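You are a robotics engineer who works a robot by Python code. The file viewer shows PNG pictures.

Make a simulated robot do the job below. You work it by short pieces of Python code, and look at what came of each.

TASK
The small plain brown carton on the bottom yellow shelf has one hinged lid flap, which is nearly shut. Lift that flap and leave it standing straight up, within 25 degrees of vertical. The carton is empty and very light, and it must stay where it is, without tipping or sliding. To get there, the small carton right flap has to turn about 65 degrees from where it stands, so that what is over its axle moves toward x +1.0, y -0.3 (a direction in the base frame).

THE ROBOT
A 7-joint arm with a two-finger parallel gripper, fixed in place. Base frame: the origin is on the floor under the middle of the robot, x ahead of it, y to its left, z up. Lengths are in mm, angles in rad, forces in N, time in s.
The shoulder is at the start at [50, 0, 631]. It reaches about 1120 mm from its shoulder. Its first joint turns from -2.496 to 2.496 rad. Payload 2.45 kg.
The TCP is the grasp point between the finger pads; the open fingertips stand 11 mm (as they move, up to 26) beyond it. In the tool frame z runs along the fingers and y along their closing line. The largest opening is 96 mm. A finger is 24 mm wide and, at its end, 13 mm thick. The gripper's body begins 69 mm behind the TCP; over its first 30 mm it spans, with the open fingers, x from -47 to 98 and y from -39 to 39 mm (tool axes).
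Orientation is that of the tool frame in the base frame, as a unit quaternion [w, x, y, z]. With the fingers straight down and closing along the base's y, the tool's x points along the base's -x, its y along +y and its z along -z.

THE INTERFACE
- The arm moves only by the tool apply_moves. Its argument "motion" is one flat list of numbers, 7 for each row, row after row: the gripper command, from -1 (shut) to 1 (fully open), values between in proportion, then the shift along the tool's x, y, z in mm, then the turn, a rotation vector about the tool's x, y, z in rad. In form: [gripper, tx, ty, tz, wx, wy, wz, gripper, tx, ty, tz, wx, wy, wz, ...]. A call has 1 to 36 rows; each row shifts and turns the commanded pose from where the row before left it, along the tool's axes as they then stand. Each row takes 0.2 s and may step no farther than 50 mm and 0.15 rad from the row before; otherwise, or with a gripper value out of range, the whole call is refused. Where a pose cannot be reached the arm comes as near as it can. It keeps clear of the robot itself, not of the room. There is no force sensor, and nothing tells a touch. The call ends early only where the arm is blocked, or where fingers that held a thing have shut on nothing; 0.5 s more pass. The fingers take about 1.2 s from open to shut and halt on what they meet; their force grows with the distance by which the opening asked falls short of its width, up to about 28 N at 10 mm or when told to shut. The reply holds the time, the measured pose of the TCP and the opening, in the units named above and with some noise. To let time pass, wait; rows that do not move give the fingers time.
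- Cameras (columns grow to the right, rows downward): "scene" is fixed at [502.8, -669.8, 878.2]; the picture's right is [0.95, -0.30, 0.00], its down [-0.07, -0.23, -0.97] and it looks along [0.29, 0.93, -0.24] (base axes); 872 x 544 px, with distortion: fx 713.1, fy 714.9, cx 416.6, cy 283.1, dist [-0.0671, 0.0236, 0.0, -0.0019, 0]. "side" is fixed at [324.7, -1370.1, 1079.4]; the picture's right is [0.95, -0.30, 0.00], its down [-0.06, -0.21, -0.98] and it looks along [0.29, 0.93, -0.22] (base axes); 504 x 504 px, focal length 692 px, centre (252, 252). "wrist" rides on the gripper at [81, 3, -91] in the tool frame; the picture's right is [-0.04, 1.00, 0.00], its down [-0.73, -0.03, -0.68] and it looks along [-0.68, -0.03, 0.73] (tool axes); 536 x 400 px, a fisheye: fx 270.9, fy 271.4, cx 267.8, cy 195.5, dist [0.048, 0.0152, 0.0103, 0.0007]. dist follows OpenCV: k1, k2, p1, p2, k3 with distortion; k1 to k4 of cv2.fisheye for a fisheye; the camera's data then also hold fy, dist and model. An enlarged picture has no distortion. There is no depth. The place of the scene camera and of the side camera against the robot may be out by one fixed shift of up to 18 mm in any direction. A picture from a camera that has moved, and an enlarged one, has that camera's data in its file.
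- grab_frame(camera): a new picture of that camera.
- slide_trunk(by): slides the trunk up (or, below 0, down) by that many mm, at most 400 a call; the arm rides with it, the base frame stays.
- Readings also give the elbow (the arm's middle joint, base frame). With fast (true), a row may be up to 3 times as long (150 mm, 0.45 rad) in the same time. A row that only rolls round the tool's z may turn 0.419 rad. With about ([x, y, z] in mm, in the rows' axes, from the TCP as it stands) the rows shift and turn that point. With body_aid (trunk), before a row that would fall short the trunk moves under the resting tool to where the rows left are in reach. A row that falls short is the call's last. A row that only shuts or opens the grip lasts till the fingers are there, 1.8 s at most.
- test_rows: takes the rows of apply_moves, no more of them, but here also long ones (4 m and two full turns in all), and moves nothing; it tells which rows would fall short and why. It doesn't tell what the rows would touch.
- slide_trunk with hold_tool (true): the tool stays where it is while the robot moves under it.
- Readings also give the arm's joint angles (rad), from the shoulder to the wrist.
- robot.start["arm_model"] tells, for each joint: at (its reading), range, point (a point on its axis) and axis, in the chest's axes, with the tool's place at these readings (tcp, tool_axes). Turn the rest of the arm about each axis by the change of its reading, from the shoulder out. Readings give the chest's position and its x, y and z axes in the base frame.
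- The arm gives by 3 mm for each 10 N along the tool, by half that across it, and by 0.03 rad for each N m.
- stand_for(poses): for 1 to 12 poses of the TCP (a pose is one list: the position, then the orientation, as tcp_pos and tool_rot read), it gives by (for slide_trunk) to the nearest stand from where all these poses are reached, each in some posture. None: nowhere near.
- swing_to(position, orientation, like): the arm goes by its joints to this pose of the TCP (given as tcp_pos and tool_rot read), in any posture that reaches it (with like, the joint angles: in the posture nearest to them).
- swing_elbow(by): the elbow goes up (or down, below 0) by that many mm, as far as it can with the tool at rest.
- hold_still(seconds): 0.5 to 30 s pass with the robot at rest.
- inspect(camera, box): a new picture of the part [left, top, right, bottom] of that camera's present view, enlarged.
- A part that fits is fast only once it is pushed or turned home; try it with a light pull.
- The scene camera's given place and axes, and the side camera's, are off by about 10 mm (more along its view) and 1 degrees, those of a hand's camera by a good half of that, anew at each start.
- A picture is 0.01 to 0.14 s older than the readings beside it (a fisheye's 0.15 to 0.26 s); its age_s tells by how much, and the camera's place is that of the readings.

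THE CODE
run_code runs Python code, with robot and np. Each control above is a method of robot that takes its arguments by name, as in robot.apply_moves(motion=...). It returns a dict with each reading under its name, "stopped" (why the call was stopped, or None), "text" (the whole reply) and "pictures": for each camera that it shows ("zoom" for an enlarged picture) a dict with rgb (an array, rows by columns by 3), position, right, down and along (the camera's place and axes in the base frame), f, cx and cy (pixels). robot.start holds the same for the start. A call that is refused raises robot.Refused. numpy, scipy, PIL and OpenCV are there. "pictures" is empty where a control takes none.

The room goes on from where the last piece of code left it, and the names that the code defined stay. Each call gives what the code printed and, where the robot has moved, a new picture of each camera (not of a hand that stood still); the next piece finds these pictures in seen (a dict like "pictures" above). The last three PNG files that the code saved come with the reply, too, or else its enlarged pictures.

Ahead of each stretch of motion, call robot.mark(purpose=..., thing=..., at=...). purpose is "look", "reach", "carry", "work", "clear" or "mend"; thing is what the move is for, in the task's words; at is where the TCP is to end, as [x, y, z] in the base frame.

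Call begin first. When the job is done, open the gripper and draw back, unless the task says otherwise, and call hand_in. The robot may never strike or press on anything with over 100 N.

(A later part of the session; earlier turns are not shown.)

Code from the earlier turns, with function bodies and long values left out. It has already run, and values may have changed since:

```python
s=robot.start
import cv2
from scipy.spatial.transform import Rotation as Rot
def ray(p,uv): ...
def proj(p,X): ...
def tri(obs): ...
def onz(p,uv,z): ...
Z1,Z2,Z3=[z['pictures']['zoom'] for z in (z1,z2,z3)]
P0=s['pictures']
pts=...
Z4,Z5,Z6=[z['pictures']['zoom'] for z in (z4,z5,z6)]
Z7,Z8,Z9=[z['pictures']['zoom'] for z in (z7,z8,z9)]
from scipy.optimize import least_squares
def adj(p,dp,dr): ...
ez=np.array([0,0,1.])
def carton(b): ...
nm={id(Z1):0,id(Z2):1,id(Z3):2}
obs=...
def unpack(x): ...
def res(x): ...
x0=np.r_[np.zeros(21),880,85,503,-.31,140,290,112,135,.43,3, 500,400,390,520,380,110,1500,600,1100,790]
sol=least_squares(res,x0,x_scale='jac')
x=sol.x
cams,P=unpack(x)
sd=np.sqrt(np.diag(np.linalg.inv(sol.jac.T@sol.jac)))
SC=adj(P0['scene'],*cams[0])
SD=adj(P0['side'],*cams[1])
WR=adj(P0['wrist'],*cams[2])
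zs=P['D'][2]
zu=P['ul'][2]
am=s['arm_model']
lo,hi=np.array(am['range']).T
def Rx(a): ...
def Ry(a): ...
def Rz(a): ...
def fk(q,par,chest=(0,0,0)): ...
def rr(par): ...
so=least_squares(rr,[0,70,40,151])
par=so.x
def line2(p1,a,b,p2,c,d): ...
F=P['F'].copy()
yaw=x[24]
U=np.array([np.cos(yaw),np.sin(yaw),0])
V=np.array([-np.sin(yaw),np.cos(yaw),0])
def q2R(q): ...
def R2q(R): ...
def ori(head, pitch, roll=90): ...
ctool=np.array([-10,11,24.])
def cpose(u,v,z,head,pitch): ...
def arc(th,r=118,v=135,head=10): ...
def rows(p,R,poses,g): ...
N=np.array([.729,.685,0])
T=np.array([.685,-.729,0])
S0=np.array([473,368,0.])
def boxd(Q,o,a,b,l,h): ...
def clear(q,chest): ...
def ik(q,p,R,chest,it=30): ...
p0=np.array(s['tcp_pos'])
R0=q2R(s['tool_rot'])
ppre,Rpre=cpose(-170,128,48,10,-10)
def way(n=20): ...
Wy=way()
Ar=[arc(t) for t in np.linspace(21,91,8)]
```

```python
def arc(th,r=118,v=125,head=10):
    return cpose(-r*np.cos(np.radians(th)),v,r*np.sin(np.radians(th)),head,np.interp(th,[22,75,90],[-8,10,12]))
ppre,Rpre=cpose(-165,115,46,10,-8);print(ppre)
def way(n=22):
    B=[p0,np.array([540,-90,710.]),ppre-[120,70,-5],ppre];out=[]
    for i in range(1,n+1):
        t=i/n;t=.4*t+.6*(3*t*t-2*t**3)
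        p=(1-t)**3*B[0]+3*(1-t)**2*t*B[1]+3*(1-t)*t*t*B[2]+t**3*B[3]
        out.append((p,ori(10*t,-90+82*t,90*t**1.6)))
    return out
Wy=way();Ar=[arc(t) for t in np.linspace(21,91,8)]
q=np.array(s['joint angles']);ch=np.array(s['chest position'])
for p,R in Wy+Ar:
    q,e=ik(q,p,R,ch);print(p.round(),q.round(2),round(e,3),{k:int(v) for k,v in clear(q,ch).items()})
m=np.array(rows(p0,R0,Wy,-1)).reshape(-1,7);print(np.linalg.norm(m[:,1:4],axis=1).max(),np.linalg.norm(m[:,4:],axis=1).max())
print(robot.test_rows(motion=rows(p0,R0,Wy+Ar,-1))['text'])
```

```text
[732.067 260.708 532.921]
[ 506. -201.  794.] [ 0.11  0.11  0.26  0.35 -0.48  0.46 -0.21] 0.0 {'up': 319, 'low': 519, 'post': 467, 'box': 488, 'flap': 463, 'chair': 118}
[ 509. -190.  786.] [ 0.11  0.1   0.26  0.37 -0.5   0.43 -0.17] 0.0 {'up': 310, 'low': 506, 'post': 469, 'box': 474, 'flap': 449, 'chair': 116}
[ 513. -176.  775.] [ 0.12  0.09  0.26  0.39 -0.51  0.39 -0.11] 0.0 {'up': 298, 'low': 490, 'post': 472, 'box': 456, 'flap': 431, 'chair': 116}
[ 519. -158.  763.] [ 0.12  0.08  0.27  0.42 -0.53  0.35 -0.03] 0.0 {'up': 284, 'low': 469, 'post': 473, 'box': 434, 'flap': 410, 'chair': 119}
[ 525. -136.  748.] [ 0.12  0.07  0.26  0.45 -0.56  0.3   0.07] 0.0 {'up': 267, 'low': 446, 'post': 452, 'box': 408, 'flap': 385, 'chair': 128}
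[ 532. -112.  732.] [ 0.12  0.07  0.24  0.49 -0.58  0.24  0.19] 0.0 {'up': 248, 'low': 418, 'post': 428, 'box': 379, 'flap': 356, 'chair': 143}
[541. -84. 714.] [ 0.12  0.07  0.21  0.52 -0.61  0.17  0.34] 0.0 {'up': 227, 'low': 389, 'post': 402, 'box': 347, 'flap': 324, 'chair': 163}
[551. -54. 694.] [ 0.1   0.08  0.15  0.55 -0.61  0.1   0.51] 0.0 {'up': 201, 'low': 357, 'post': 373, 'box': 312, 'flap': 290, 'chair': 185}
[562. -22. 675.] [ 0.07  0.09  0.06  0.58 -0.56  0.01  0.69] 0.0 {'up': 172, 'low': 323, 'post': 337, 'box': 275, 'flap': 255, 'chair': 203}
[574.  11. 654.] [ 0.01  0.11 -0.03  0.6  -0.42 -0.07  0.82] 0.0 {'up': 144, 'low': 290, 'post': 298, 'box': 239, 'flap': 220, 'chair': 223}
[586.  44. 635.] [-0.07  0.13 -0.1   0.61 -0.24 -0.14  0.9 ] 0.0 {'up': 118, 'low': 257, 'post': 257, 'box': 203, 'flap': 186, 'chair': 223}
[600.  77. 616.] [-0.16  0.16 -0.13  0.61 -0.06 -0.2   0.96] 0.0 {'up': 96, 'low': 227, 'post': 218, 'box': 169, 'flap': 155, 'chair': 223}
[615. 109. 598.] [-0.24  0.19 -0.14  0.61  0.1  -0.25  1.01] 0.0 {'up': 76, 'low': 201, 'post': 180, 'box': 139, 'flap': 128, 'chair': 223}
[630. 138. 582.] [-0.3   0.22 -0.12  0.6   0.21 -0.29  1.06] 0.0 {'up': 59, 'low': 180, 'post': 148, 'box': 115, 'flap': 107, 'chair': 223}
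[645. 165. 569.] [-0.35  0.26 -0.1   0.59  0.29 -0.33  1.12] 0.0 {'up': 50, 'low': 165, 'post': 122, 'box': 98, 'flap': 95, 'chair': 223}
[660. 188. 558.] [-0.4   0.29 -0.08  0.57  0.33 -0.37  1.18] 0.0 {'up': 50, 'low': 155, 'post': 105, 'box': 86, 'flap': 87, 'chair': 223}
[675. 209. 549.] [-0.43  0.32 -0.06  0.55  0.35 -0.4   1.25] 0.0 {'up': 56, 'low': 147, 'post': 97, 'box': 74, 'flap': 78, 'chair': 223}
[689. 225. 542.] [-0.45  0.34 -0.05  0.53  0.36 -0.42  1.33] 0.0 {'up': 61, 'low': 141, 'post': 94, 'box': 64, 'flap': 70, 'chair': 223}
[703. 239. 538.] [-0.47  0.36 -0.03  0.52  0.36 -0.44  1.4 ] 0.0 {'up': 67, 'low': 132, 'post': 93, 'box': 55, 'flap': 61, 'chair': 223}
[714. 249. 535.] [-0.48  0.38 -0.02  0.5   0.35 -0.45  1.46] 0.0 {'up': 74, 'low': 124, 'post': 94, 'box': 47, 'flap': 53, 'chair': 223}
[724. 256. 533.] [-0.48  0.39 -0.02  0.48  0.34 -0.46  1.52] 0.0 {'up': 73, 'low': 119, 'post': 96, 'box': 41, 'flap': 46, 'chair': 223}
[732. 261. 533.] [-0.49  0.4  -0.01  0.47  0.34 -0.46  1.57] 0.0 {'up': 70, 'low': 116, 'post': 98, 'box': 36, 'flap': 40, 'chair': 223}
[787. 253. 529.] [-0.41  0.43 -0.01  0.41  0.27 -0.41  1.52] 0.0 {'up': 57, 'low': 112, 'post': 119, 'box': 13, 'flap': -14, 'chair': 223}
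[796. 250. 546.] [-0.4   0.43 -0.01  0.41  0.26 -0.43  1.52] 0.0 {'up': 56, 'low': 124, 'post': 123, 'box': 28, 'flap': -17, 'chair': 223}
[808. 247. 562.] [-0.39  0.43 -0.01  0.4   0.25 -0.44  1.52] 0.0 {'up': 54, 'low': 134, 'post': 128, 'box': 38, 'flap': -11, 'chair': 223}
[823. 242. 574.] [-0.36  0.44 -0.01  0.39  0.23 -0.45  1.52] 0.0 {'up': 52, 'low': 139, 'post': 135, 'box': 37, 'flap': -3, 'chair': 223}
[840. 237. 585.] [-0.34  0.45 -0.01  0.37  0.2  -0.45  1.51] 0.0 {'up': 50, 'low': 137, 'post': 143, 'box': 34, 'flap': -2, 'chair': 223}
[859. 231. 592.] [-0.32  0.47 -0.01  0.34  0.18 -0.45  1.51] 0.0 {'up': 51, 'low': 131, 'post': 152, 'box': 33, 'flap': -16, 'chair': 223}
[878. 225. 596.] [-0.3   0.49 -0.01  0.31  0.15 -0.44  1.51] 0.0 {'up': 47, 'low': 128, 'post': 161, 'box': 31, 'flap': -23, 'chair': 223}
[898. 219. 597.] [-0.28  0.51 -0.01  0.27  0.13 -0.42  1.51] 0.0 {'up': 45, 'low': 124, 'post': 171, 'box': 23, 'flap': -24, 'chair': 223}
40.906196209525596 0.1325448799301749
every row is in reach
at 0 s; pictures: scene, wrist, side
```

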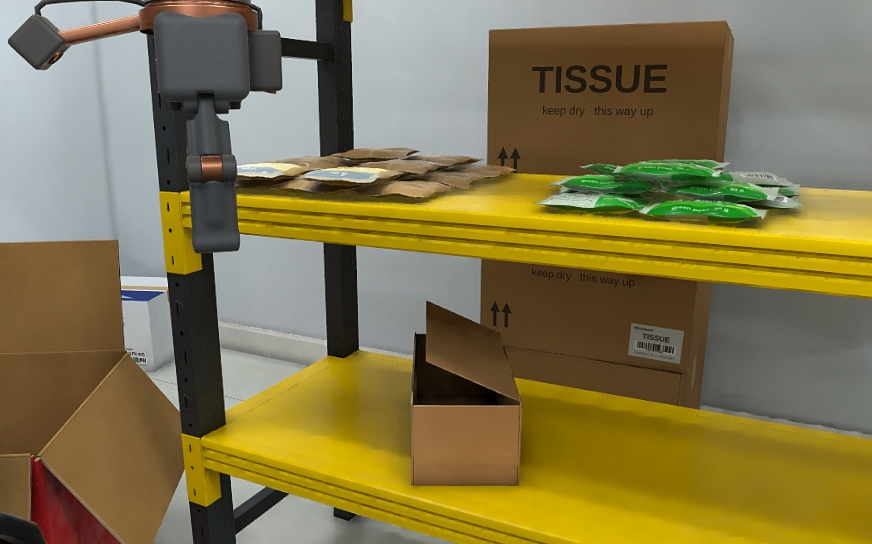

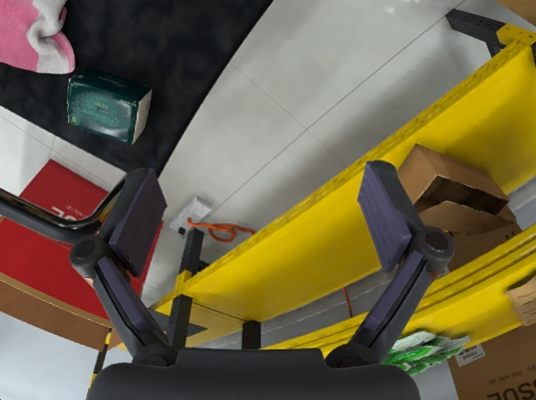

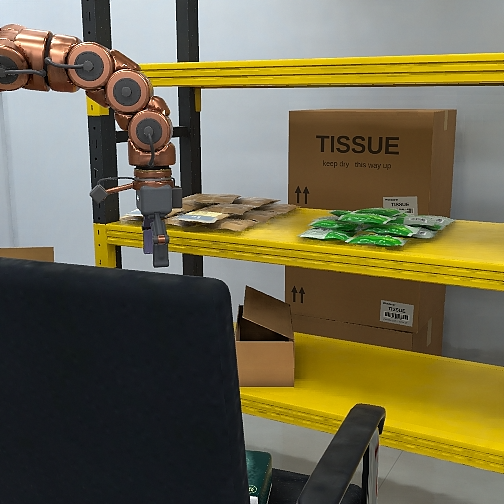

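```python
def ik3(q3,p,R,chest,q0):
    def f(y):
        q=np.insert(y,2,q3);p1,R1,_=fk(q,par,chest);return np.r_[(p1-p)/400,Rot.from_matrix(R1@R.T).as_rotvec()]
    r=least_squares(f,np.delete(q0,2),bounds=(np.delete(lo,2),np.delete(hi,2)));return np.insert(r.x,2,q3),np.linalg.norm(r.fun)
for p,R in (Wy[14],Wy[18],Wy[-1],Ar[-1]):
    for q3 in(-.6,-.3,0,.15,.3,.45,.6):
        q,e=ik3(q3,p,R,ch,np.array([-.49,.4,0,.47,.34,-.46,1.57]));print(p.round(),q.round(2),round(e,3),{k:int(v) for k,v in clear(q,ch).items()})
```

```text
[645. 165. 569.] [-0.25  0.26 -0.6   0.58  0.38 -0.26  1.95] 0.0 {'up': 50, 'low': 165, 'post': 122, 'box': 98, 'flap': 95, 'chair': 223}
[645. 165. 569.] [-0.32  0.26 -0.3   0.59  0.35 -0.31  1.43] 0.0 {'up': 50, 'low': 165, 'post': 122, 'box': 98, 'flap': 95, 'chair': 223}
[645. 165. 569.] [-0.37  0.26  0.    0.59  0.24 -0.35  0.95] 0.0 {'up': 50, 'low': 165, 'post': 122, 'box': 98, 'flap': 95, 'chair': 223}
[645. 165. 569.] [-0.39  0.25  0.15  0.59  0.17 -0.36  0.7 ] 0.0 {'up': 50, 'low': 165, 'post': 122, 'box': 98, 'flap': 95, 'chair': 223}
[645. 165. 569.] [-0.41  0.25  0.3   0.59  0.09 -0.37  0.46] 0.0 {'up': 50, 'low': 165, 'post': 122, 'box': 98, 'flap': 95, 'chair': 223}
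[645. 165. 569.] [-0.42  0.25  0.45  0.59 -0.   -0.38  0.23] 0.0 {'up': 50, 'low': 165, 'post': 122, 'box': 98, 'flap': 95, 'chair': 223}
[645. 165. 569.] [-0.44  0.25  0.6   0.59 -0.09 -0.38 -0.01] 0.0 {'up': 50, 'low': 165, 'post': 122, 'box': 98, 'flap': 95, 'chair': 223}
[703. 239. 538.] [-0.1   0.35 -0.6   0.47  0.91 -0.32  1.73] 0.0 {'up': 67, 'low': 132, 'post': 93, 'box': 55, 'flap': 61, 'chair': 223}
[703. 239. 538.] [-0.32  0.36 -0.3   0.5   0.62 -0.39  1.61] 0.0 {'up': 67, 'low': 132, 'post': 93, 'box': 55, 'flap': 61, 'chair': 223}
[703. 239. 538.] [-0.48  0.36  0.    0.52  0.32 -0.44  1.37] 0.0 {'up': 67, 'low': 132, 'post': 93, 'box': 55, 'flap': 61, 'chair': 223}
[703. 239. 538.] [-0.55  0.36  0.15  0.52  0.16 -0.45  1.22] 0.0 {'up': 67, 'low': 132, 'post': 93, 'box': 55, 'flap': 61, 'chair': 223}
[703. 239. 538.] [-0.63  0.36  0.3   0.51  0.   -0.45  1.08] 0.0 {'up': 67, 'low': 132, 'post': 93, 'box': 55, 'flap': 61, 'chair': 223}
[703. 239. 538.] [-0.71  0.35  0.45  0.5  -0.15 -0.44  0.94] 0.0 {'up': 67, 'low': 132, 'post': 93, 'box': 55, 'flap': 61, 'chair': 223}
[703. 239. 538.] [-0.81  0.34  0.6   0.48 -0.29 -0.41  0.82] 0.0 {'up': 67, 'low': 132, 'post': 93, 'box': 55, 'flap': 61, 'chair': 223}
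[732. 261. 533.] [ 0.03  0.4  -0.6   0.41  0.95 -0.36  1.7 ] 0.0 {'up': 85, 'low': 116, 'post': 98, 'box': 36, 'flap': 40, 'chair': 223}
[732. 261. 533.] [-0.28  0.4  -0.3   0.46  0.65 -0.43  1.71] 0.0 {'up': 72, 'low': 116, 'post': 87, 'box': 36, 'flap': 40, 'chair': 223}
[732. 261. 533.] [-0.49  0.4   0.    0.47  0.32 -0.47  1.56] 0.0 {'up': 70, 'low': 116, 'post': 98, 'box': 36, 'flap': 40, 'chair': 223}
[732. 261. 533.] [-0.59  0.4   0.15  0.47  0.15 -0.47  1.46] 0.0 {'up': 80, 'low': 116, 'post': 98, 'box': 36, 'flap': 40, 'chair': 223}
[732. 261. 533.] [-0.7   0.4   0.3   0.46 -0.01 -0.47  1.36] 0.0 {'up': 85, 'low': 116, 'post': 98, 'box': 36, 'flap': 40, 'chair': 223}
[732. 261. 533.] [-0.82  0.4   0.45  0.45 -0.16 -0.45  1.28] 0.0 {'up': 85, 'low': 116, 'post': 98, 'box': 36, 'flap': 40, 'chair': 223}
[732. 261. 533.] [-0.98  0.39  0.6   0.42 -0.3  -0.42  1.23] 0.0 {'up': 85, 'low': 116, 'post': 98, 'box': 36, 'flap': 40, 'chair': 223}
[898. 219. 597.] [ 0.66  0.65 -0.6   0.12  0.32 -0.31  0.96] 0.063 {'up': 47, 'low': 141, 'post': 204, 'box': 42, 'flap': -10, 'chair': 113}
[898. 219. 597.] [ 0.12  0.53 -0.3   0.23  0.32 -0.4   1.37] 0.0 {'up': 61, 'low': 124, 'post': 194, 'box': 23, 'flap': -24, 'chair': 221}
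[898. 219. 597.] [-0.29  0.51  0.    0.27  0.12 -0.42  1.51] 0.0 {'up': 45, 'low': 124, 'post': 170, 'box': 23, 'flap': -24, 'chair': 223}
[898. 219. 597.] [-0.49  0.52  0.15  0.26  0.01 -0.41  1.56] 0.0 {'up': 44, 'low': 124, 'post': 161, 'box': 23, 'flap': -24, 'chair': 223}
[898. 219. 597.] [-0.7   0.53  0.3   0.23 -0.07 -0.39  1.63] 0.0 {'up': 47, 'low': 124, 'post': 147, 'box': 23, 'flap': -24, 'chair': 223}
[898. 219. 597.] [-0.97  0.59  0.45  0.15 -0.07 -0.32  1.79] 0.0 {'up': 59, 'low': 124, 'post': 124, 'box': 23, 'flap': -24, 'chair': 223}
[898. 219. 597.] [-1.24  0.65  0.6   0.11 -0.07 -0.27  1.97] 0.069 {'up': 45, 'low': 142, 'post': 120, 'box': 43, 'flap': -8, 'chair': 223}
at 0 s; pictures: none, as the robot has not moved
```

```python
robot.mark(purpose='reach',thing='lid flap of the small carton',at=[float(a) for a in ppre])
r=robot.apply_moves(motion=rows(p0,R0,Wy,-1));print(r['text'])
cur=Wy[-1]
print(cur[0],R2q(cur[1]));print(clear(r['joint angles'],r['chest position']),fk(r['joint angles'],par,r['chest position'])[0])
za=robot.inspect(camera='scene',box=[370,285,570,500])['pictures']['zoom']
zb=robot.inspect(camera='scene',box=[350,290,510,410])['pictures']['zoom']
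zc=robot.inspect(camera='wrist',box=[90,0,450,360])['pictures']['zoom']
```

```text
t: 4.9
tcp_pos: [731.5, 261.0, 534.5]
tool_rot: [0.419, 0.486, 0.579, 0.503]
finger_gap: 0.2
joint angles: [-0.775, 0.394, 0.403, 0.456, -0.129, -0.454, 1.302]
elbow: [434.6, 145.6, 787.5]
joints allow a turn about the tool's z of: [1.745, -4.712]
trunk travel left (down, up): [-291.0, 349.0]
chest position: [-0.1, -0.8, 716.2]
chest axes: [[1.0, 0.0, 0.0], [0.0, 1.0, -0.0002], [0.0, 0.0002, 1.0]]
[732.067 260.708 532.921] [np.float64(0.4217066150580802), np.float64(0.48511796707892696), np.float64(0.5781410800983111), np.float64(0.5025703735162106)]
{'up': np.float64(84.14368959954555), 'low': np.float64(117.75168684351831), 'post': np.float64(97.43807343487057), 'box': np.float64(38.18376144748832), 'flap': np.float64(41.61190026689545), 'chair': np.float64(223.49896273075495)} [731.185 261.267 534.14 ]
at 5 s; pictures: scene, wrist, side, 020_zoom.png, 021_zoom.png, 022_zoom.png
```

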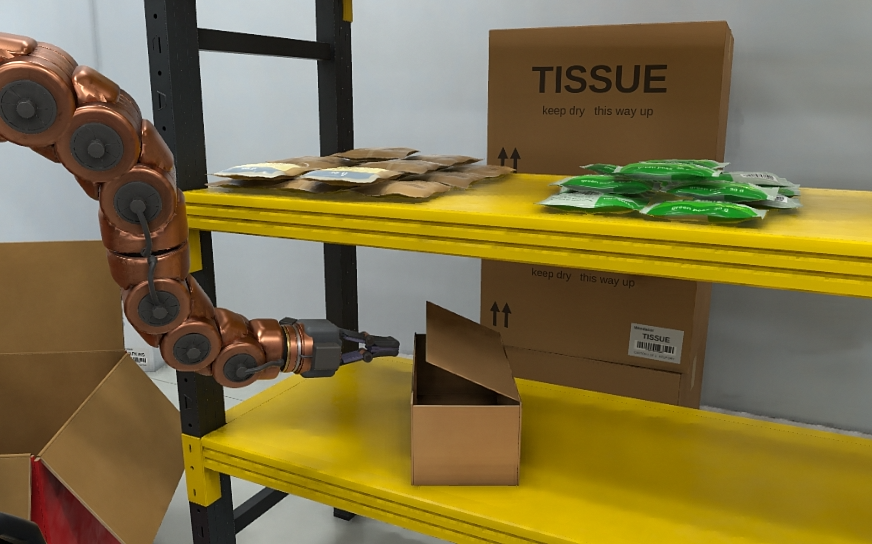

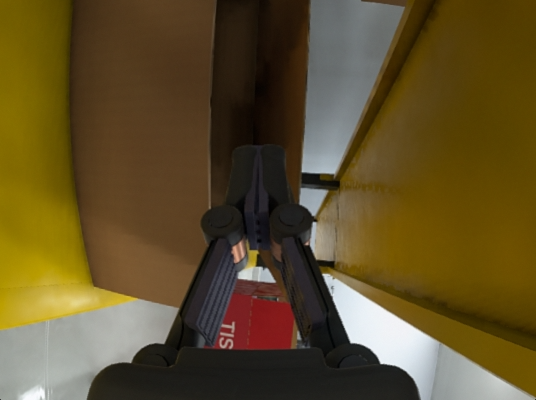

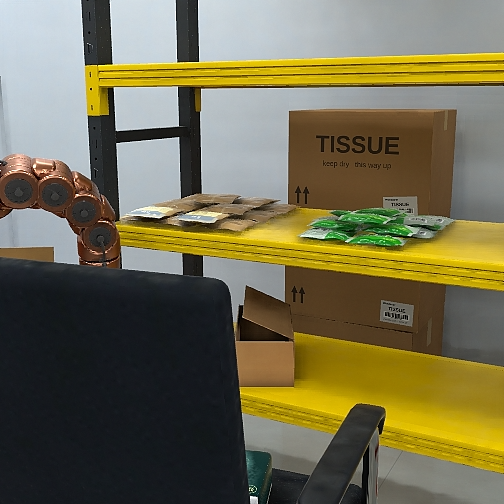

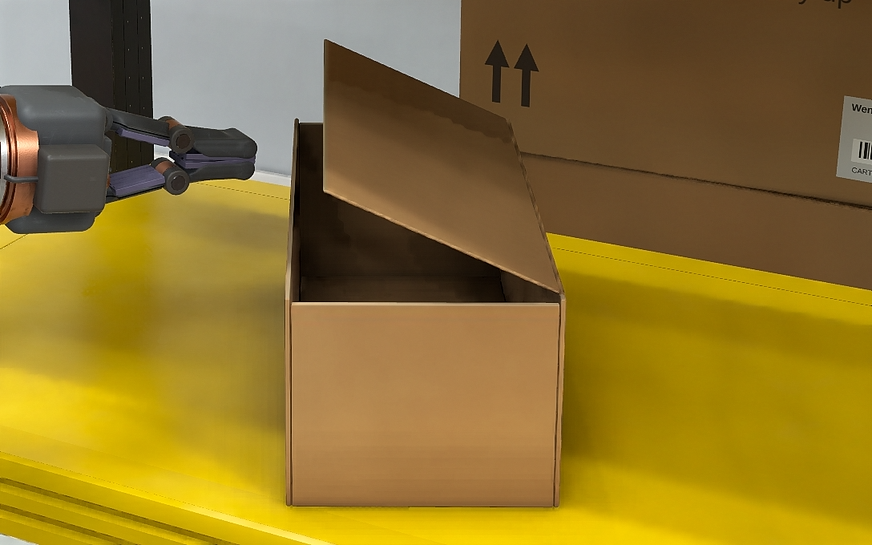

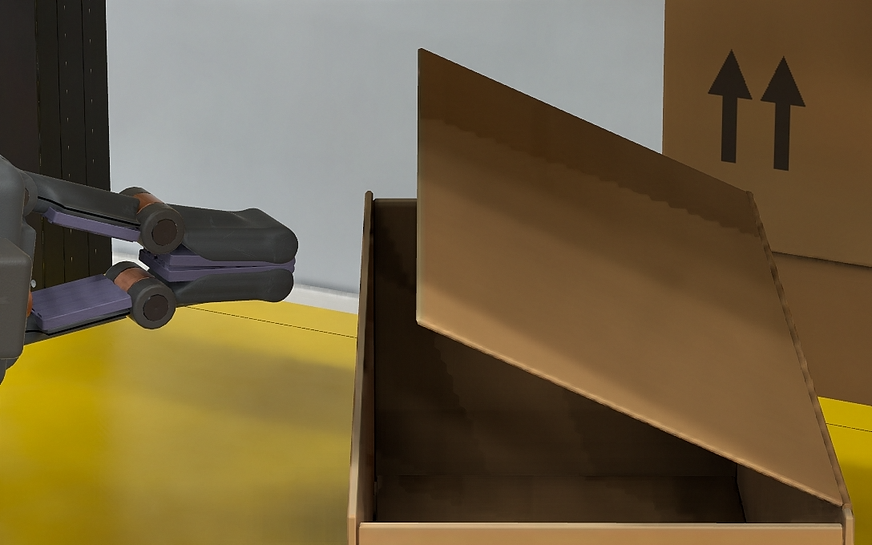

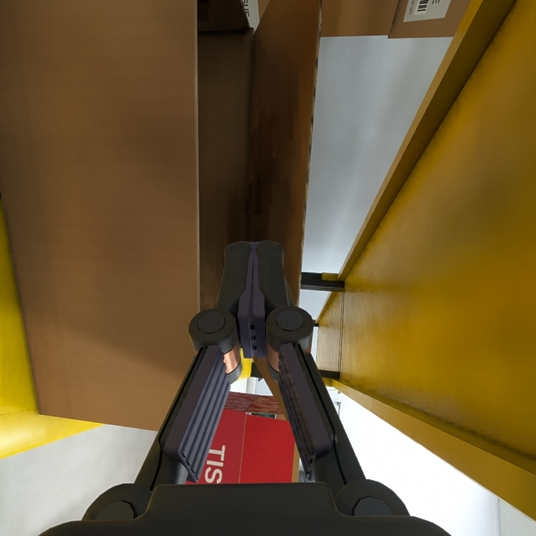

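```python
p1=np.array(r['tcp_pos']);R1=q2R(r['tool_rot']);D10=R1@R0.T
def lined(p,a,b,uv):
    o,d=ray(p,uv);n=np.cross(a-o,b-o);return d@n/np.linalg.norm(n)*p['f']
def res2(y):
    cams,P=unpack(y);rs=list(res(y[:41]))
    w=adj(zc,D10@cams[2][0],D10@cams[2][1]);sc=adj(zb,*cams[0]);tz=y[41];kz,ky=y[42:44]
    rs+=list((proj(w,P['D'])[0]-(39,414))/1.)
    rs+=[lined(w,P['C'],P['E'],uv)/.7 for uv in[(195,5),(197,300)]]
    rs+=[lined(w,P['A'],P['B'],uv)/.7 for uv in[(320,30),(304,230)]]
    rs+=[lined(w,P['F'],P['G'],uv)/2 for uv in[(253,34),(247,200)]]
    rs+=list((proj(sc,p1+R1@[-11,0,tz])[0]-(295,265))/3)
    rs+=list((proj(w,p1+R1@[11,0,tz])[0]-(253,241))/1.5)
    for sg,a,b in((1,(165,233),(289,320)),(-1,(155,307),(211,321))):
        rs+=list((proj(sc,p1+R1@[-13,sg*ky,kz])[0]-a)/3)+list((proj(w,p1+R1@[13,sg*ky,kz])[0]-b)/1.5)
    return np.array(rs)
so=least_squares(res2,np.r_[x,25,-18,14],x_scale='jac');y=so.x
cams2,P2=unpack(y);print(so.cost,cams2,y[21:31],y[41:]);print(so.fun[-20:].round(1))
for k in 'FGCEDAB':print(k,P2[k],P2[k]-P[k])
```

```text
43.76344525516228 [(array([-5.569, -9.673, -9.891]), array([-0.001,  0.006,  0.012])), (array([  4.116,   0.517, -16.681]), array([-0.   ,  0.005,  0.012])), (array([0.479, 3.071, 0.172]), array([-0.002, -0.001,  0.015]))] [872.803  98.601 496.676  -0.31  141.11  293.071 119.763 134.616   0.428   4.099] [ 20.309 -27.749  12.028]
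[ 0.8 -0.2  2.1 -0.9  0.5 -0.5 -0.4 -1.2  0.3  0.1  0.6  0.4 -0.4 -0.2 -0.1 -0.2  0.   0.2  0.  -0. ]
F [872.803  98.601 496.676] [-6.576  4.255  2.202]
G [962.184 377.71  496.676] [-9.511  3.55   2.202]
C [738.416 141.638 494.676] [-5.906  2.733  2.202]
E [827.798 420.746 494.676] [-8.842  2.028  2.202]
D [738.416 141.638 376.913] [-5.906  2.733  2.431]
A [757.421 139.855 552.563] [-6.007  2.719  1.541]
B [844.303 411.157 552.563] [-8.743  2.387  1.541]
at 5 s; pictures: none, as the robot has not moved
```

```python
F=P2['F'].copy();yaw=y[24];U=np.array([np.cos(yaw),np.sin(yaw),0]);V=np.array([-np.sin(yaw),np.cos(yaw),0])
ctool=np.array([-6,4,12.])
def arc(th,r=118,v=132,head=10,off=9.5):
    c,sn=np.cos(np.radians(th)),np.sin(np.radians(th))
    return cpose(-r*c-off*sn,v,r*sn-off*c-1,head,np.interp(th,[22,75,90],[-8,10,12]))
pin,Rin=arc(22)
print((cur[0]+cur[1]@ctool-F)@np.array([U,V,ez]).T,(pin+Rin@ctool-F)@np.array([U,V,ez]).T)
path=[(cur[0]+(pin-cur[0])*t,Rin) for t in(.12,.32,.55,.76,.92,1)]+[arc(t) for t in(23.5,25,27,29.5,32.5,35.5,38.5,41.5,44.5,47.5,50)]
mo=rows(*cur,path,-1);print(robot.test_rows(motion=mo)['text'])
robot.mark(purpose='work',thing='lid flap of the small carton',at=[float(a) for a in path[-1][0]])
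r=robot.apply_moves(motion=mo);print(r['text']);cur=path[-1];print(cur[0])
print(clear(r['joint angles'],r['chest position']))
za=robot.inspect(camera='scene',box=[370,285,570,500])['pictures']['zoom']
zd=robot.inspect(camera='scene',box=[130,200,610,500])['pictures']['zoom']
```

```text
[-169.667  111.945   38.536] [-112.966  132.      34.395]
every row is in reach
t: 8.8
tcp_pos: [820.9, 252.6, 574.9]
tool_rot: [0.461, 0.449, 0.533, 0.549]
finger_gap: 0.2
joint angles: [-0.801, 0.445, 0.374, 0.347, -0.115, -0.41, 1.454]
elbow: [457.3, 166.9, 764.7]
joints allow a turn about the tool's z of: [1.396, -4.538]
trunk travel left (down, up): [-291.0, 349.0]
chest position: [-0.1, -0.8, 716.2]
chest axes: [[1.0, 0.0, -0.0001], [0.0, 1.0, -0.0002], [0.0001, 0.0002, 1.0]]
[821.143 253.509 575.648]
{'up': np.float64(51.52107069650329), 'low': np.float64(143.62246539897683), 'post': np.float64(131.34709861777503), 'box': np.float64(38.8579879363143), 'flap': np.float64(-2.2279830643913776), 'chair': np.float64(223.49896273075495)}
at 9 s; pictures: scene, wrist, side, 026_zoom.png, 027_zoom.png
```

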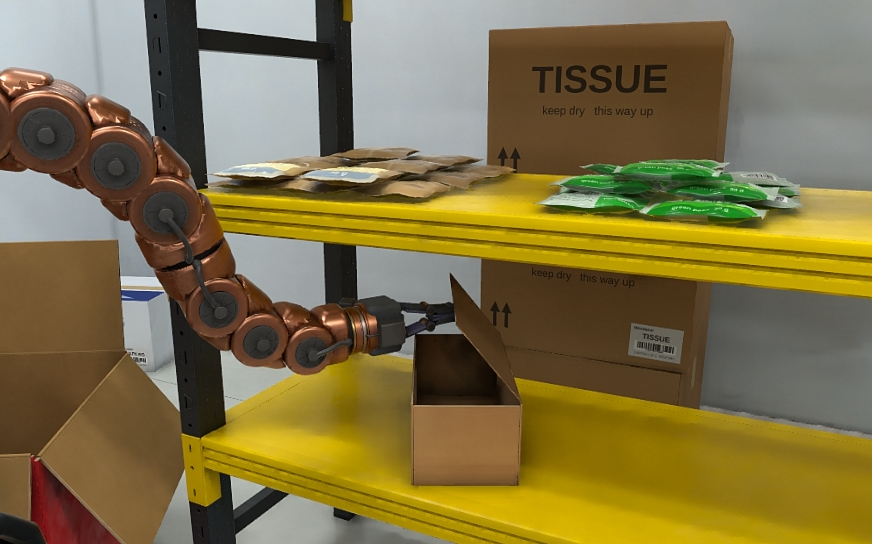

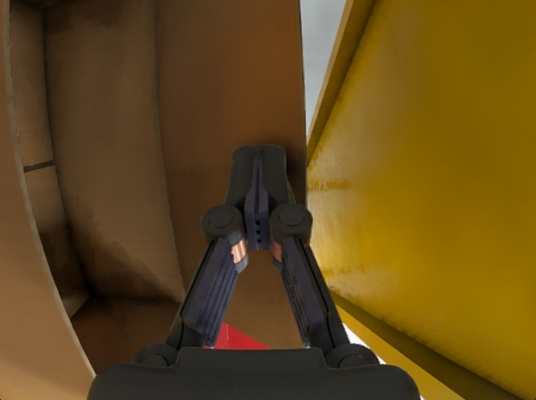

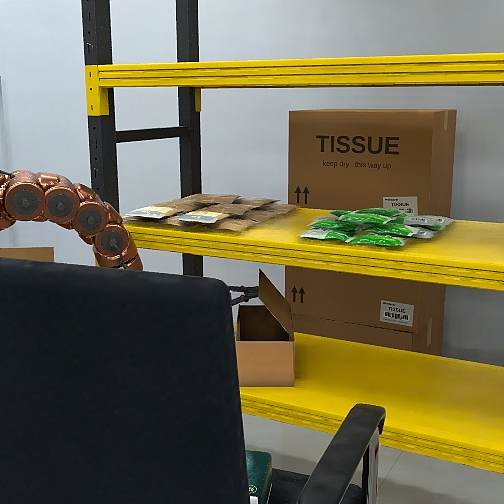

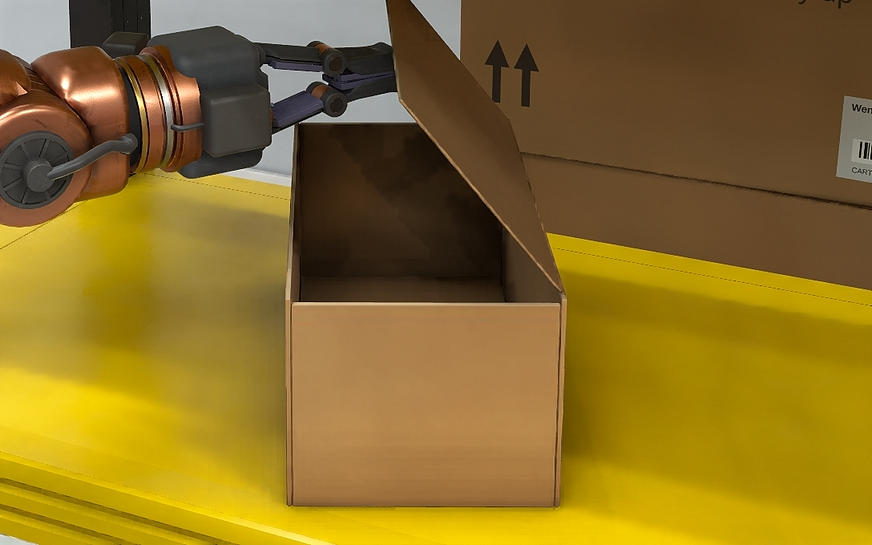

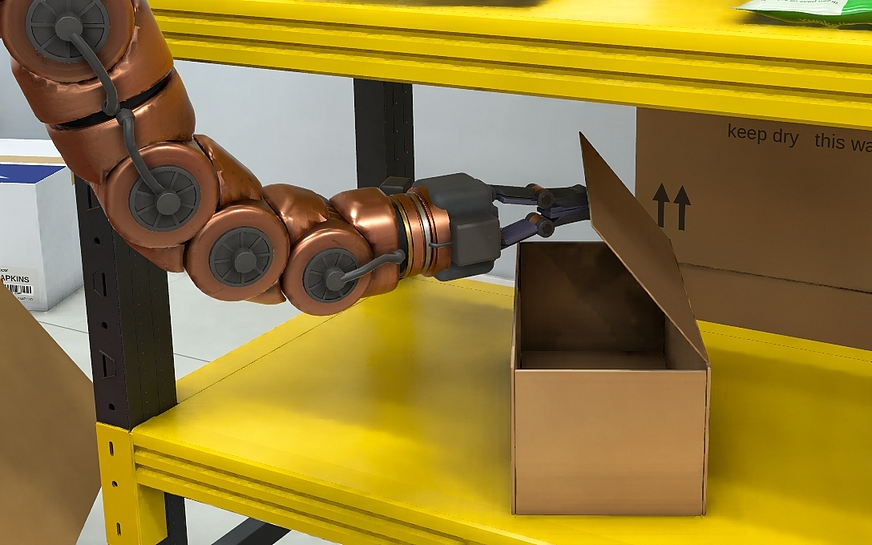

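```python
def ang(p,cam,uv,v):
    o,d=ray(adj(p,*cams2[cam]),uv);X=o+d*(v-(o-F)@V)/(d@V)-F
    return np.degrees(np.arctan2(X[2],-X@U)).round(1),np.hypot(X[2],X@U).round(1)
print(ang(za,0,(400,98),4),ang(zd,0,(581,132),289))
def arc(th,r=118,v=132,head=10,off=9.5):
    c,sn=np.cos(np.radians(th)),np.sin(np.radians(th))
    return cpose(-r*c-off*sn,v,r*sn-off*c-1,head,np.interp(th,[50,75,90],[1.5,8,9.5]))
path=[arc(t) for t in(52,55,58,61,64,67,70,73,76,79,82,85,87.5,89.5,90.5)]
q=np.array(r['joint angles']);ok=True
for p,R in path:
    q,e=ik(q,p,R,ch);c=clear(q,ch);ok&=min(c['up'],c['box'],c['post'])>20;print(q.round(2),{k:int(v) for k,v in c.items()})
mo=rows(*cur,path,-1);tt=robot.test_rows(motion=mo)['text'];print(tt)
if ok and 'every row' in tt:
    robot.mark(purpose='work',thing='lid flap of the small carton',at=[float(a) for a in path[-1][0]])
    r=robot.apply_moves(motion=mo);print(r['text']);cur=path[-1];print(cur[0])
    print(clear(r['joint angles'],r['chest position']))
    za=robot.inspect(camera='scene',box=[370,285,570,500])['pictures']['zoom']
    zd=robot.inspect(camera='scene',box=[130,200,610,500])['pictures']['zoom']
```

```text
(np.float64(51.2), np.float64(134.4)) (np.float64(51.5), np.float64(133.6))
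[-0.8   0.45  0.37  0.35 -0.12 -0.41  1.46] {'up': 52, 'low': 142, 'post': 132, 'box': 38, 'flap': -2, 'chair': 223}
[-0.79  0.45  0.37  0.34 -0.12 -0.41  1.47] {'up': 50, 'low': 143, 'post': 134, 'box': 38, 'flap': -1, 'chair': 223}
[-0.79  0.45  0.37  0.34 -0.12 -0.41  1.47] {'up': 48, 'low': 144, 'post': 136, 'box': 39, 'flap': 0, 'chair': 223}
[-0.78  0.46  0.36  0.33 -0.12 -0.41  1.48] {'up': 47, 'low': 145, 'post': 138, 'box': 40, 'flap': 0, 'chair': 223}
[-0.78  0.46  0.36  0.32 -0.12 -0.41  1.49] {'up': 46, 'low': 145, 'post': 139, 'box': 41, 'flap': -3, 'chair': 223}
[-0.77  0.46  0.35  0.32 -0.11 -0.41  1.51] {'up': 44, 'low': 145, 'post': 139, 'box': 41, 'flap': -5, 'chair': 223}
[-0.76  0.47  0.34  0.31 -0.11 -0.41  1.52] {'up': 43, 'low': 145, 'post': 139, 'box': 42, 'flap': -8, 'chair': 223}
[-0.76  0.48  0.34  0.3  -0.1  -0.41  1.53] {'up': 42, 'low': 144, 'post': 139, 'box': 43, 'flap': -9, 'chair': 223}
[-0.75  0.48  0.33  0.29 -0.1  -0.4   1.54] {'up': 41, 'low': 144, 'post': 140, 'box': 44, 'flap': -10, 'chair': 223}
[-0.74  0.48  0.32  0.29 -0.09 -0.4   1.55] {'up': 40, 'low': 145, 'post': 140, 'box': 46, 'flap': -10, 'chair': 223}
[-0.73  0.49  0.31  0.28 -0.09 -0.39  1.56] {'up': 38, 'low': 145, 'post': 141, 'box': 44, 'flap': -9, 'chair': 223}
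[-0.72  0.49  0.31  0.27 -0.08 -0.39  1.56] {'up': 37, 'low': 145, 'post': 142, 'box': 43, 'flap': -9, 'chair': 223}
[-0.71  0.5   0.3   0.26 -0.08 -0.38  1.57] {'up': 36, 'low': 145, 'post': 143, 'box': 42, 'flap': -8, 'chair': 223}
[-0.7   0.5   0.29  0.26 -0.07 -0.38  1.58] {'up': 36, 'low': 144, 'post': 143, 'box': 41, 'flap': -8, 'chair': 223}
[-0.69  0.5   0.29  0.25 -0.07 -0.38  1.58] {'up': 36, 'low': 144, 'post': 144, 'box': 41, 'flap': -8, 'chair': 223}
every row is in reach
t: 12.2
tcp_pos: [893.2, 231.1, 607.0]
tool_rot: [0.49, 0.417, 0.495, 0.584]
finger_gap: 0.2
joint angles: [-0.745, 0.508, 0.326, 0.246, -0.094, -0.37, 1.602]
elbow: [486.2, 164.5, 729.6]
joints allow a turn about the tool's z of: [1.396, -4.887]
trunk travel left (down, up): [-291.0, 349.0]
chest position: [-0.1, -0.8, 716.2]
chest axes: [[1.0, 0.0, -0.0001], [0.0, 1.0, -0.0002], [0.0001, 0.0002, 1.0]]
[892.947 230.864 607.829]
{'up': np.float64(36.80260867965626), 'low': np.float64(145.84274355382445), 'post': np.float64(141.26903692055137), 'box': np.float64(42.248719985626664), 'flap': np.float64(-8.211250949529017), 'chair': np.float64(223.49896273075495)}
at 12 s; pictures: scene, wrist, side, 031_zoom.png, 032_zoom.png
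```

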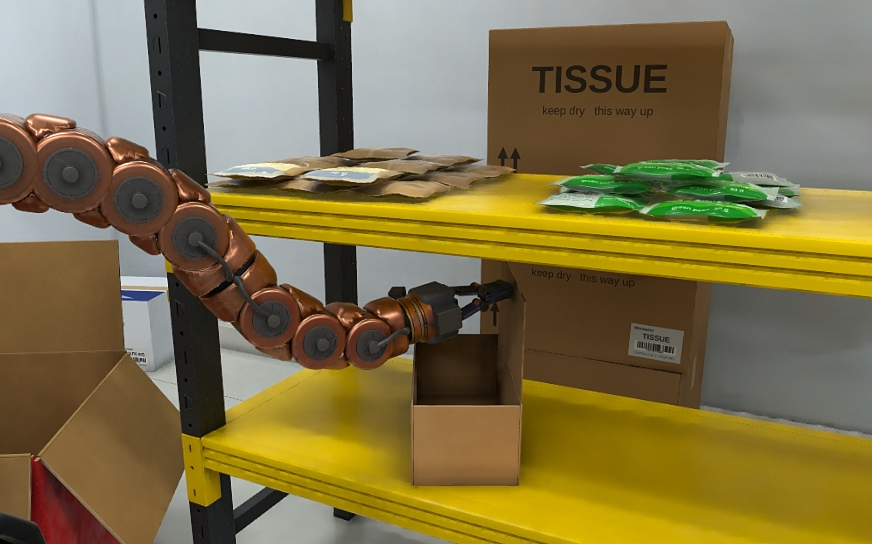

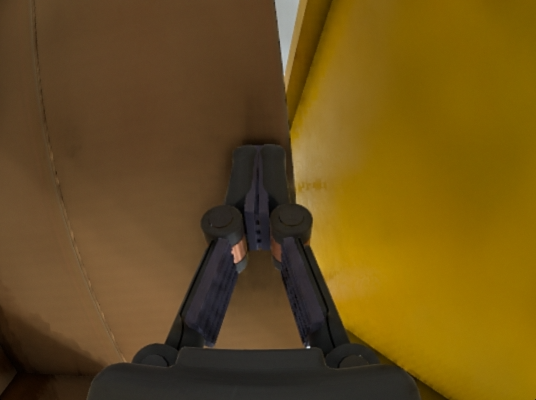

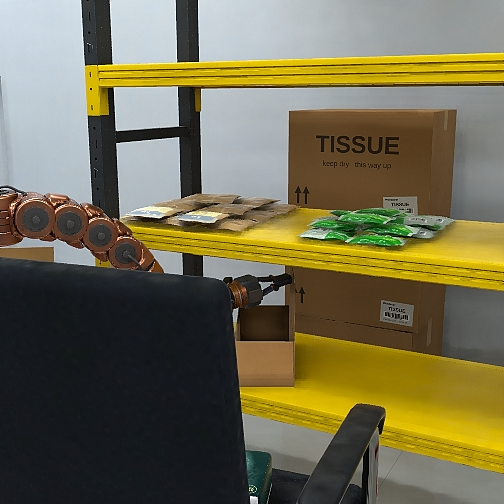

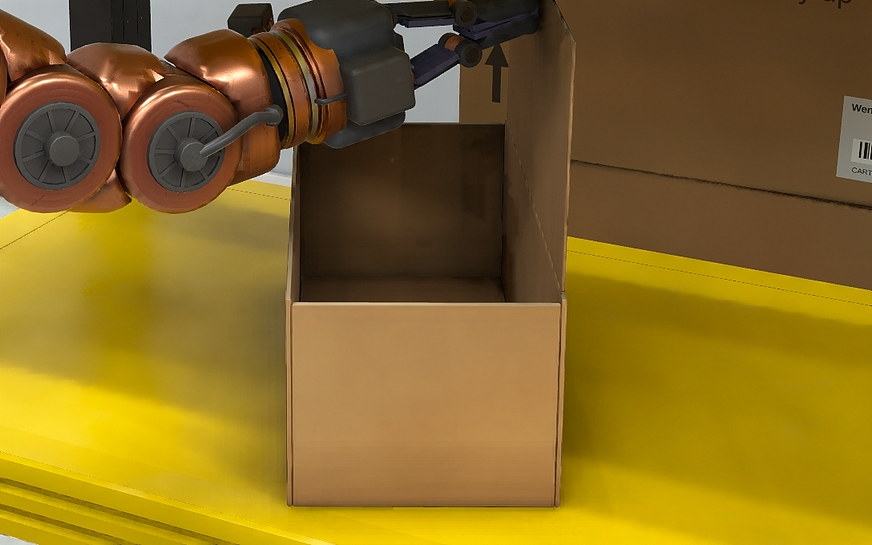

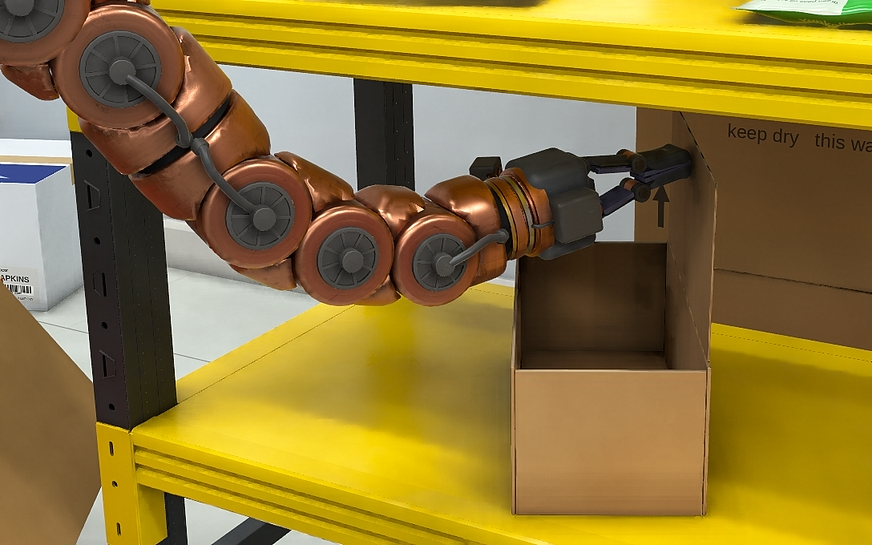

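```python
print(ang(za,0,(574,42),4),ang(zd,0,(716,190),4))
pe=np.array([665.,200,580]);ts=[.03,.1,.21,.34,.48,.62,.75,.86,.94,.985,1]
path=[(cur[0]+(pe-cur[0])*t,ori(10,9.5-14.5*t)) for t in ts]
g=[-1]*5+[1]*6
q=np.array(r['joint angles']);ok=True
for p,R in path:
    q,e=ik(q,p,R,ch);c=clear(q,ch);ok&=min(c['up'],c['box'],c['post'])>25;print(p.round(),q.round(2),{k:int(v) for k,v in c.items()})
mo=rows(*cur,path,g);tt=robot.test_rows(motion=mo)['text'];print(tt)
if ok and 'every row' in tt:
    robot.mark(purpose='clear',thing='lid flap of the small carton',at=[float(a) for a in pe])
    r=robot.apply_moves(motion=mo);print(r['text']);cur=path[-1]
    za=robot.inspect(camera='scene',box=[370,285,570,500])['pictures']['zoom']
    ze=robot.inspect(camera='side',box=[205,255,345,395])['pictures']['zoom']
```

```text
(np.float64(90.7), np.float64(133.6)) (np.float64(90.8), np.float64(129.4))
[886. 230. 607.] [-0.76  0.5   0.34  0.26 -0.11 -0.38  1.59] {'up': 38, 'low': 145, 'post': 142, 'box': 42, 'flap': -8, 'chair': 223}
[870. 228. 605.] [-0.79  0.48  0.37  0.28 -0.15 -0.39  1.57] {'up': 44, 'low': 147, 'post': 147, 'box': 47, 'flap': -9, 'chair': 223}
[845. 224. 602.] [-0.82  0.46  0.42  0.32 -0.22 -0.41  1.51] {'up': 46, 'low': 150, 'post': 158, 'box': 47, 'flap': -2, 'chair': 223}
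[815. 220. 598.] [-0.83  0.42  0.48  0.36 -0.3  -0.43  1.43] {'up': 47, 'low': 154, 'post': 162, 'box': 52, 'flap': 12, 'chair': 223}
[784. 216. 594.] [-0.82  0.39  0.54  0.4  -0.39 -0.45  1.32] {'up': 47, 'low': 159, 'post': 160, 'box': 64, 'flap': 18, 'chair': 223}
[752. 212. 591.] [-0.78  0.37  0.58  0.45 -0.48 -0.46  1.19] {'up': 48, 'low': 159, 'post': 146, 'box': 73, 'flap': 25, 'chair': 223}
[722. 208. 587.] [-0.71  0.35  0.62  0.49 -0.55 -0.48  1.06] {'up': 48, 'low': 159, 'post': 129, 'box': 78, 'flap': 38, 'chair': 223}
[697. 204. 584.] [-0.64  0.35  0.63  0.53 -0.6  -0.49  0.96] {'up': 50, 'low': 159, 'post': 114, 'box': 83, 'flap': 55, 'chair': 223}
[679. 202. 582.] [-0.58  0.35  0.63  0.56 -0.63 -0.51  0.89] {'up': 54, 'low': 161, 'post': 103, 'box': 90, 'flap': 70, 'chair': 223}
[668. 200. 580.] [-0.55  0.35  0.63  0.57 -0.65 -0.51  0.85] {'up': 57, 'low': 162, 'post': 97, 'box': 94, 'flap': 78, 'chair': 223}
[665. 200. 580.] [-0.54  0.35  0.63  0.58 -0.66 -0.52  0.84] {'up': 59, 'low': 162, 'post': 96, 'box': 96, 'flap': 81, 'chair': 223}
every row is in reach
t: 14.6
tcp_pos: [666.5, 199.0, 578.7]
tool_rot: [0.437, 0.474, 0.563, 0.517]
finger_gap: 96.0
joint angles: [-0.473, 0.344, 0.387, 0.588, -0.339, -0.571, 1.098]
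elbow: [425.5, 51.2, 807.0]
joints allow a turn about the tool's z of: [2.094, -5.061]
trunk travel left (down, up): [-291.0, 349.0]
chest position: [1.1, -0.1, 715.6]
chest axes: [[1.0, 0.0, 0.0], [0.0, 1.0, -0.0001], [0.0, 0.0001, 1.0]]
at 15 s; pictures: scene, wrist, side, 036_zoom.png, 037_zoom.png
```

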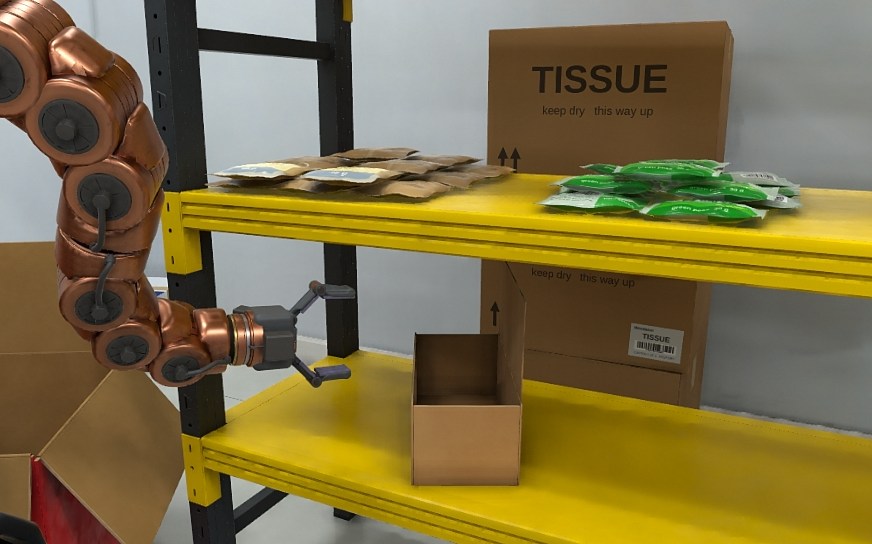

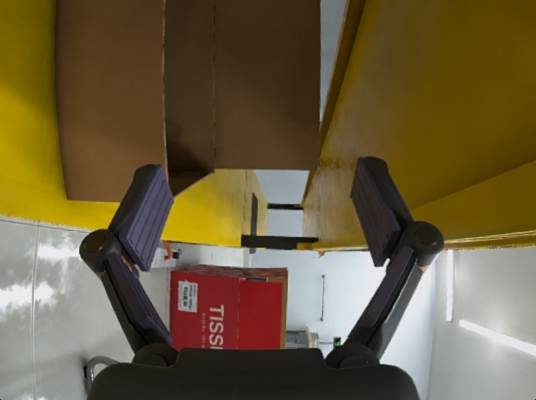

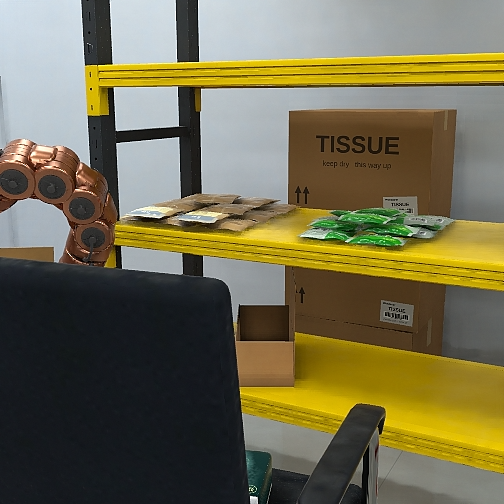

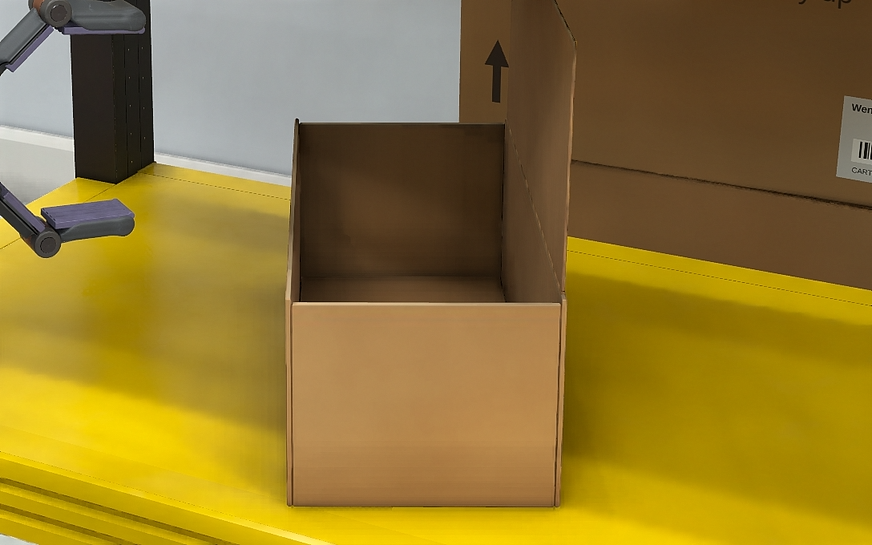

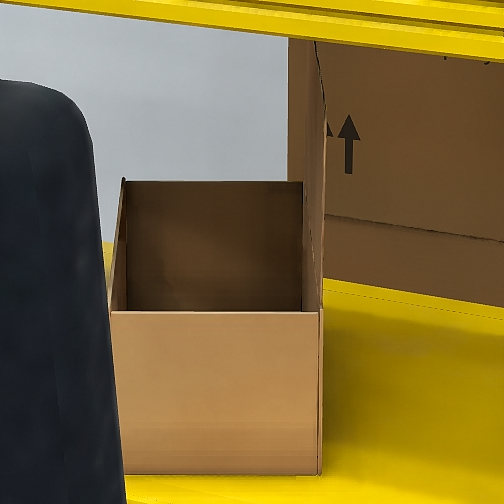

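```python
print(ang(za,0,(575,42),4),ang(ze,1,(326,107),4))
robot.hold_still(seconds=2)
zf=robot.inspect(camera='scene',box=[370,285,570,500])['pictures']['zoom']
def shift(a,b,box,m=8):
    l,t,rr_,bb=box;A=cv2.cvtColor(a['rgb'],cv2.COLOR_RGB2GRAY);B=cv2.cvtColor(b['rgb'],cv2.COLOR_RGB2GRAY)
    c=cv2.matchTemplate(B[t-m:bb+m,l-m:rr_+m],A[t:bb,l:rr_],cv2.TM_CCOEFF_NORMED);_,v,_,loc=cv2.minMaxLoc(c);return loc[0]-m,loc[1]-m,round(v,2)
print('flap since release',shift(za,zf,(545,15,595,150)),'carton since start',shift(Z1,zf,(275,310,575,520)),shift(Z1,zf,(285,110,315,140)))
```

```text
(np.float64(90.9), np.float64(133.6)) (np.float64(90.8), np.float64(135.6))
flap since release (0, 0, 1.0) carton since start (1, 0, 0.94) (0, 0, 0.99)
at 17 s; pictures: scene, wrist, side, 040_zoom.png
```

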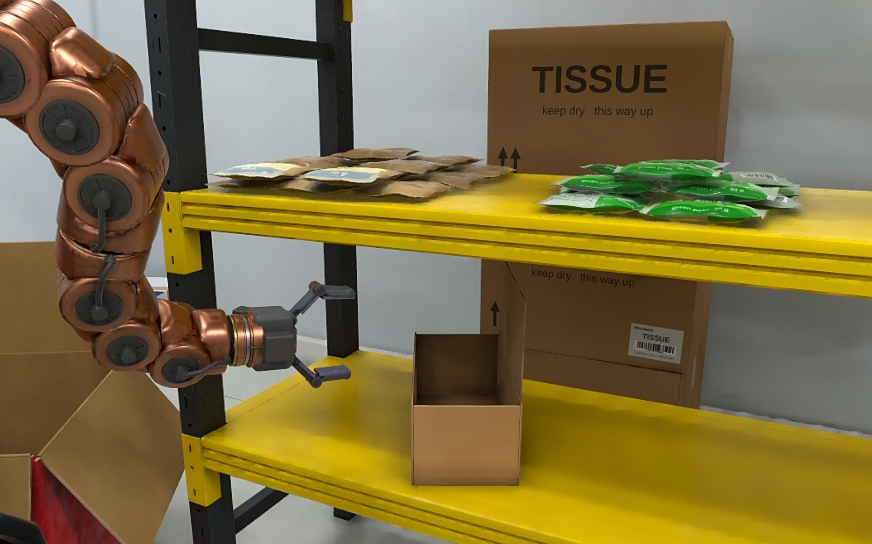

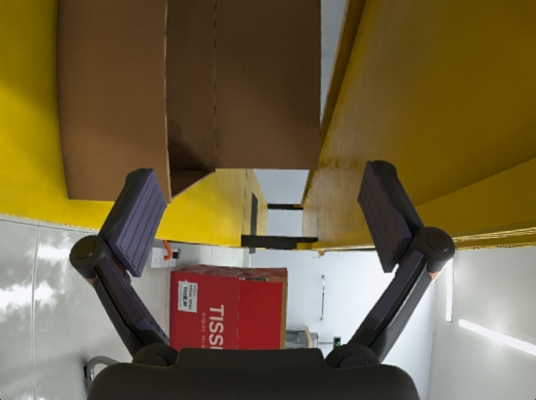

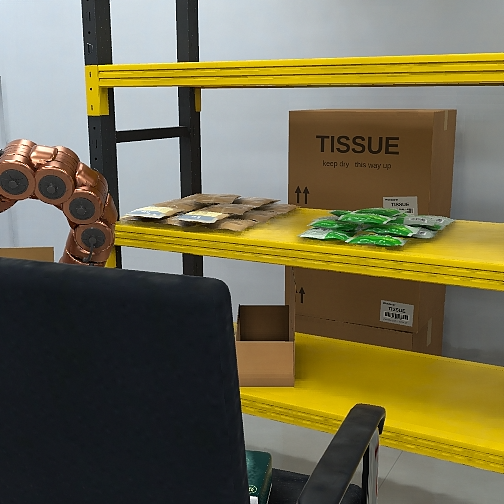

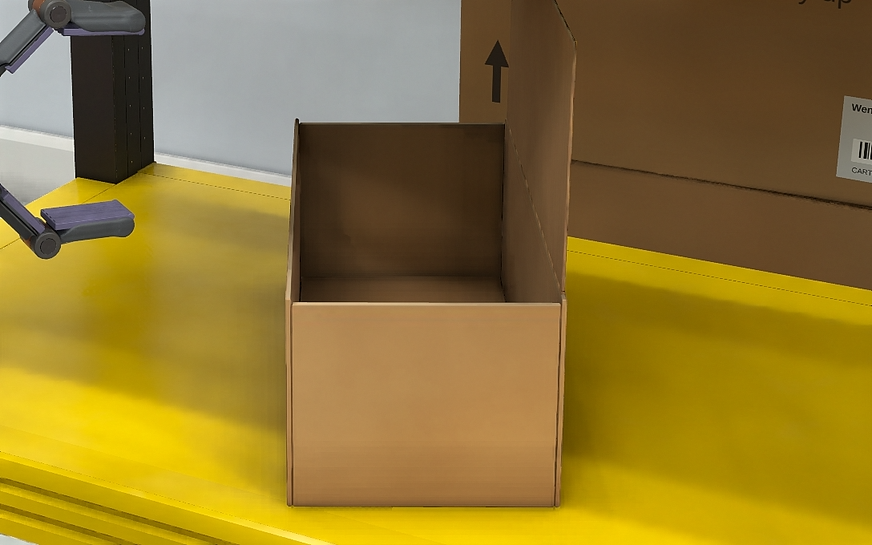

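Request:
hand_in()

```text
Handed in.
```

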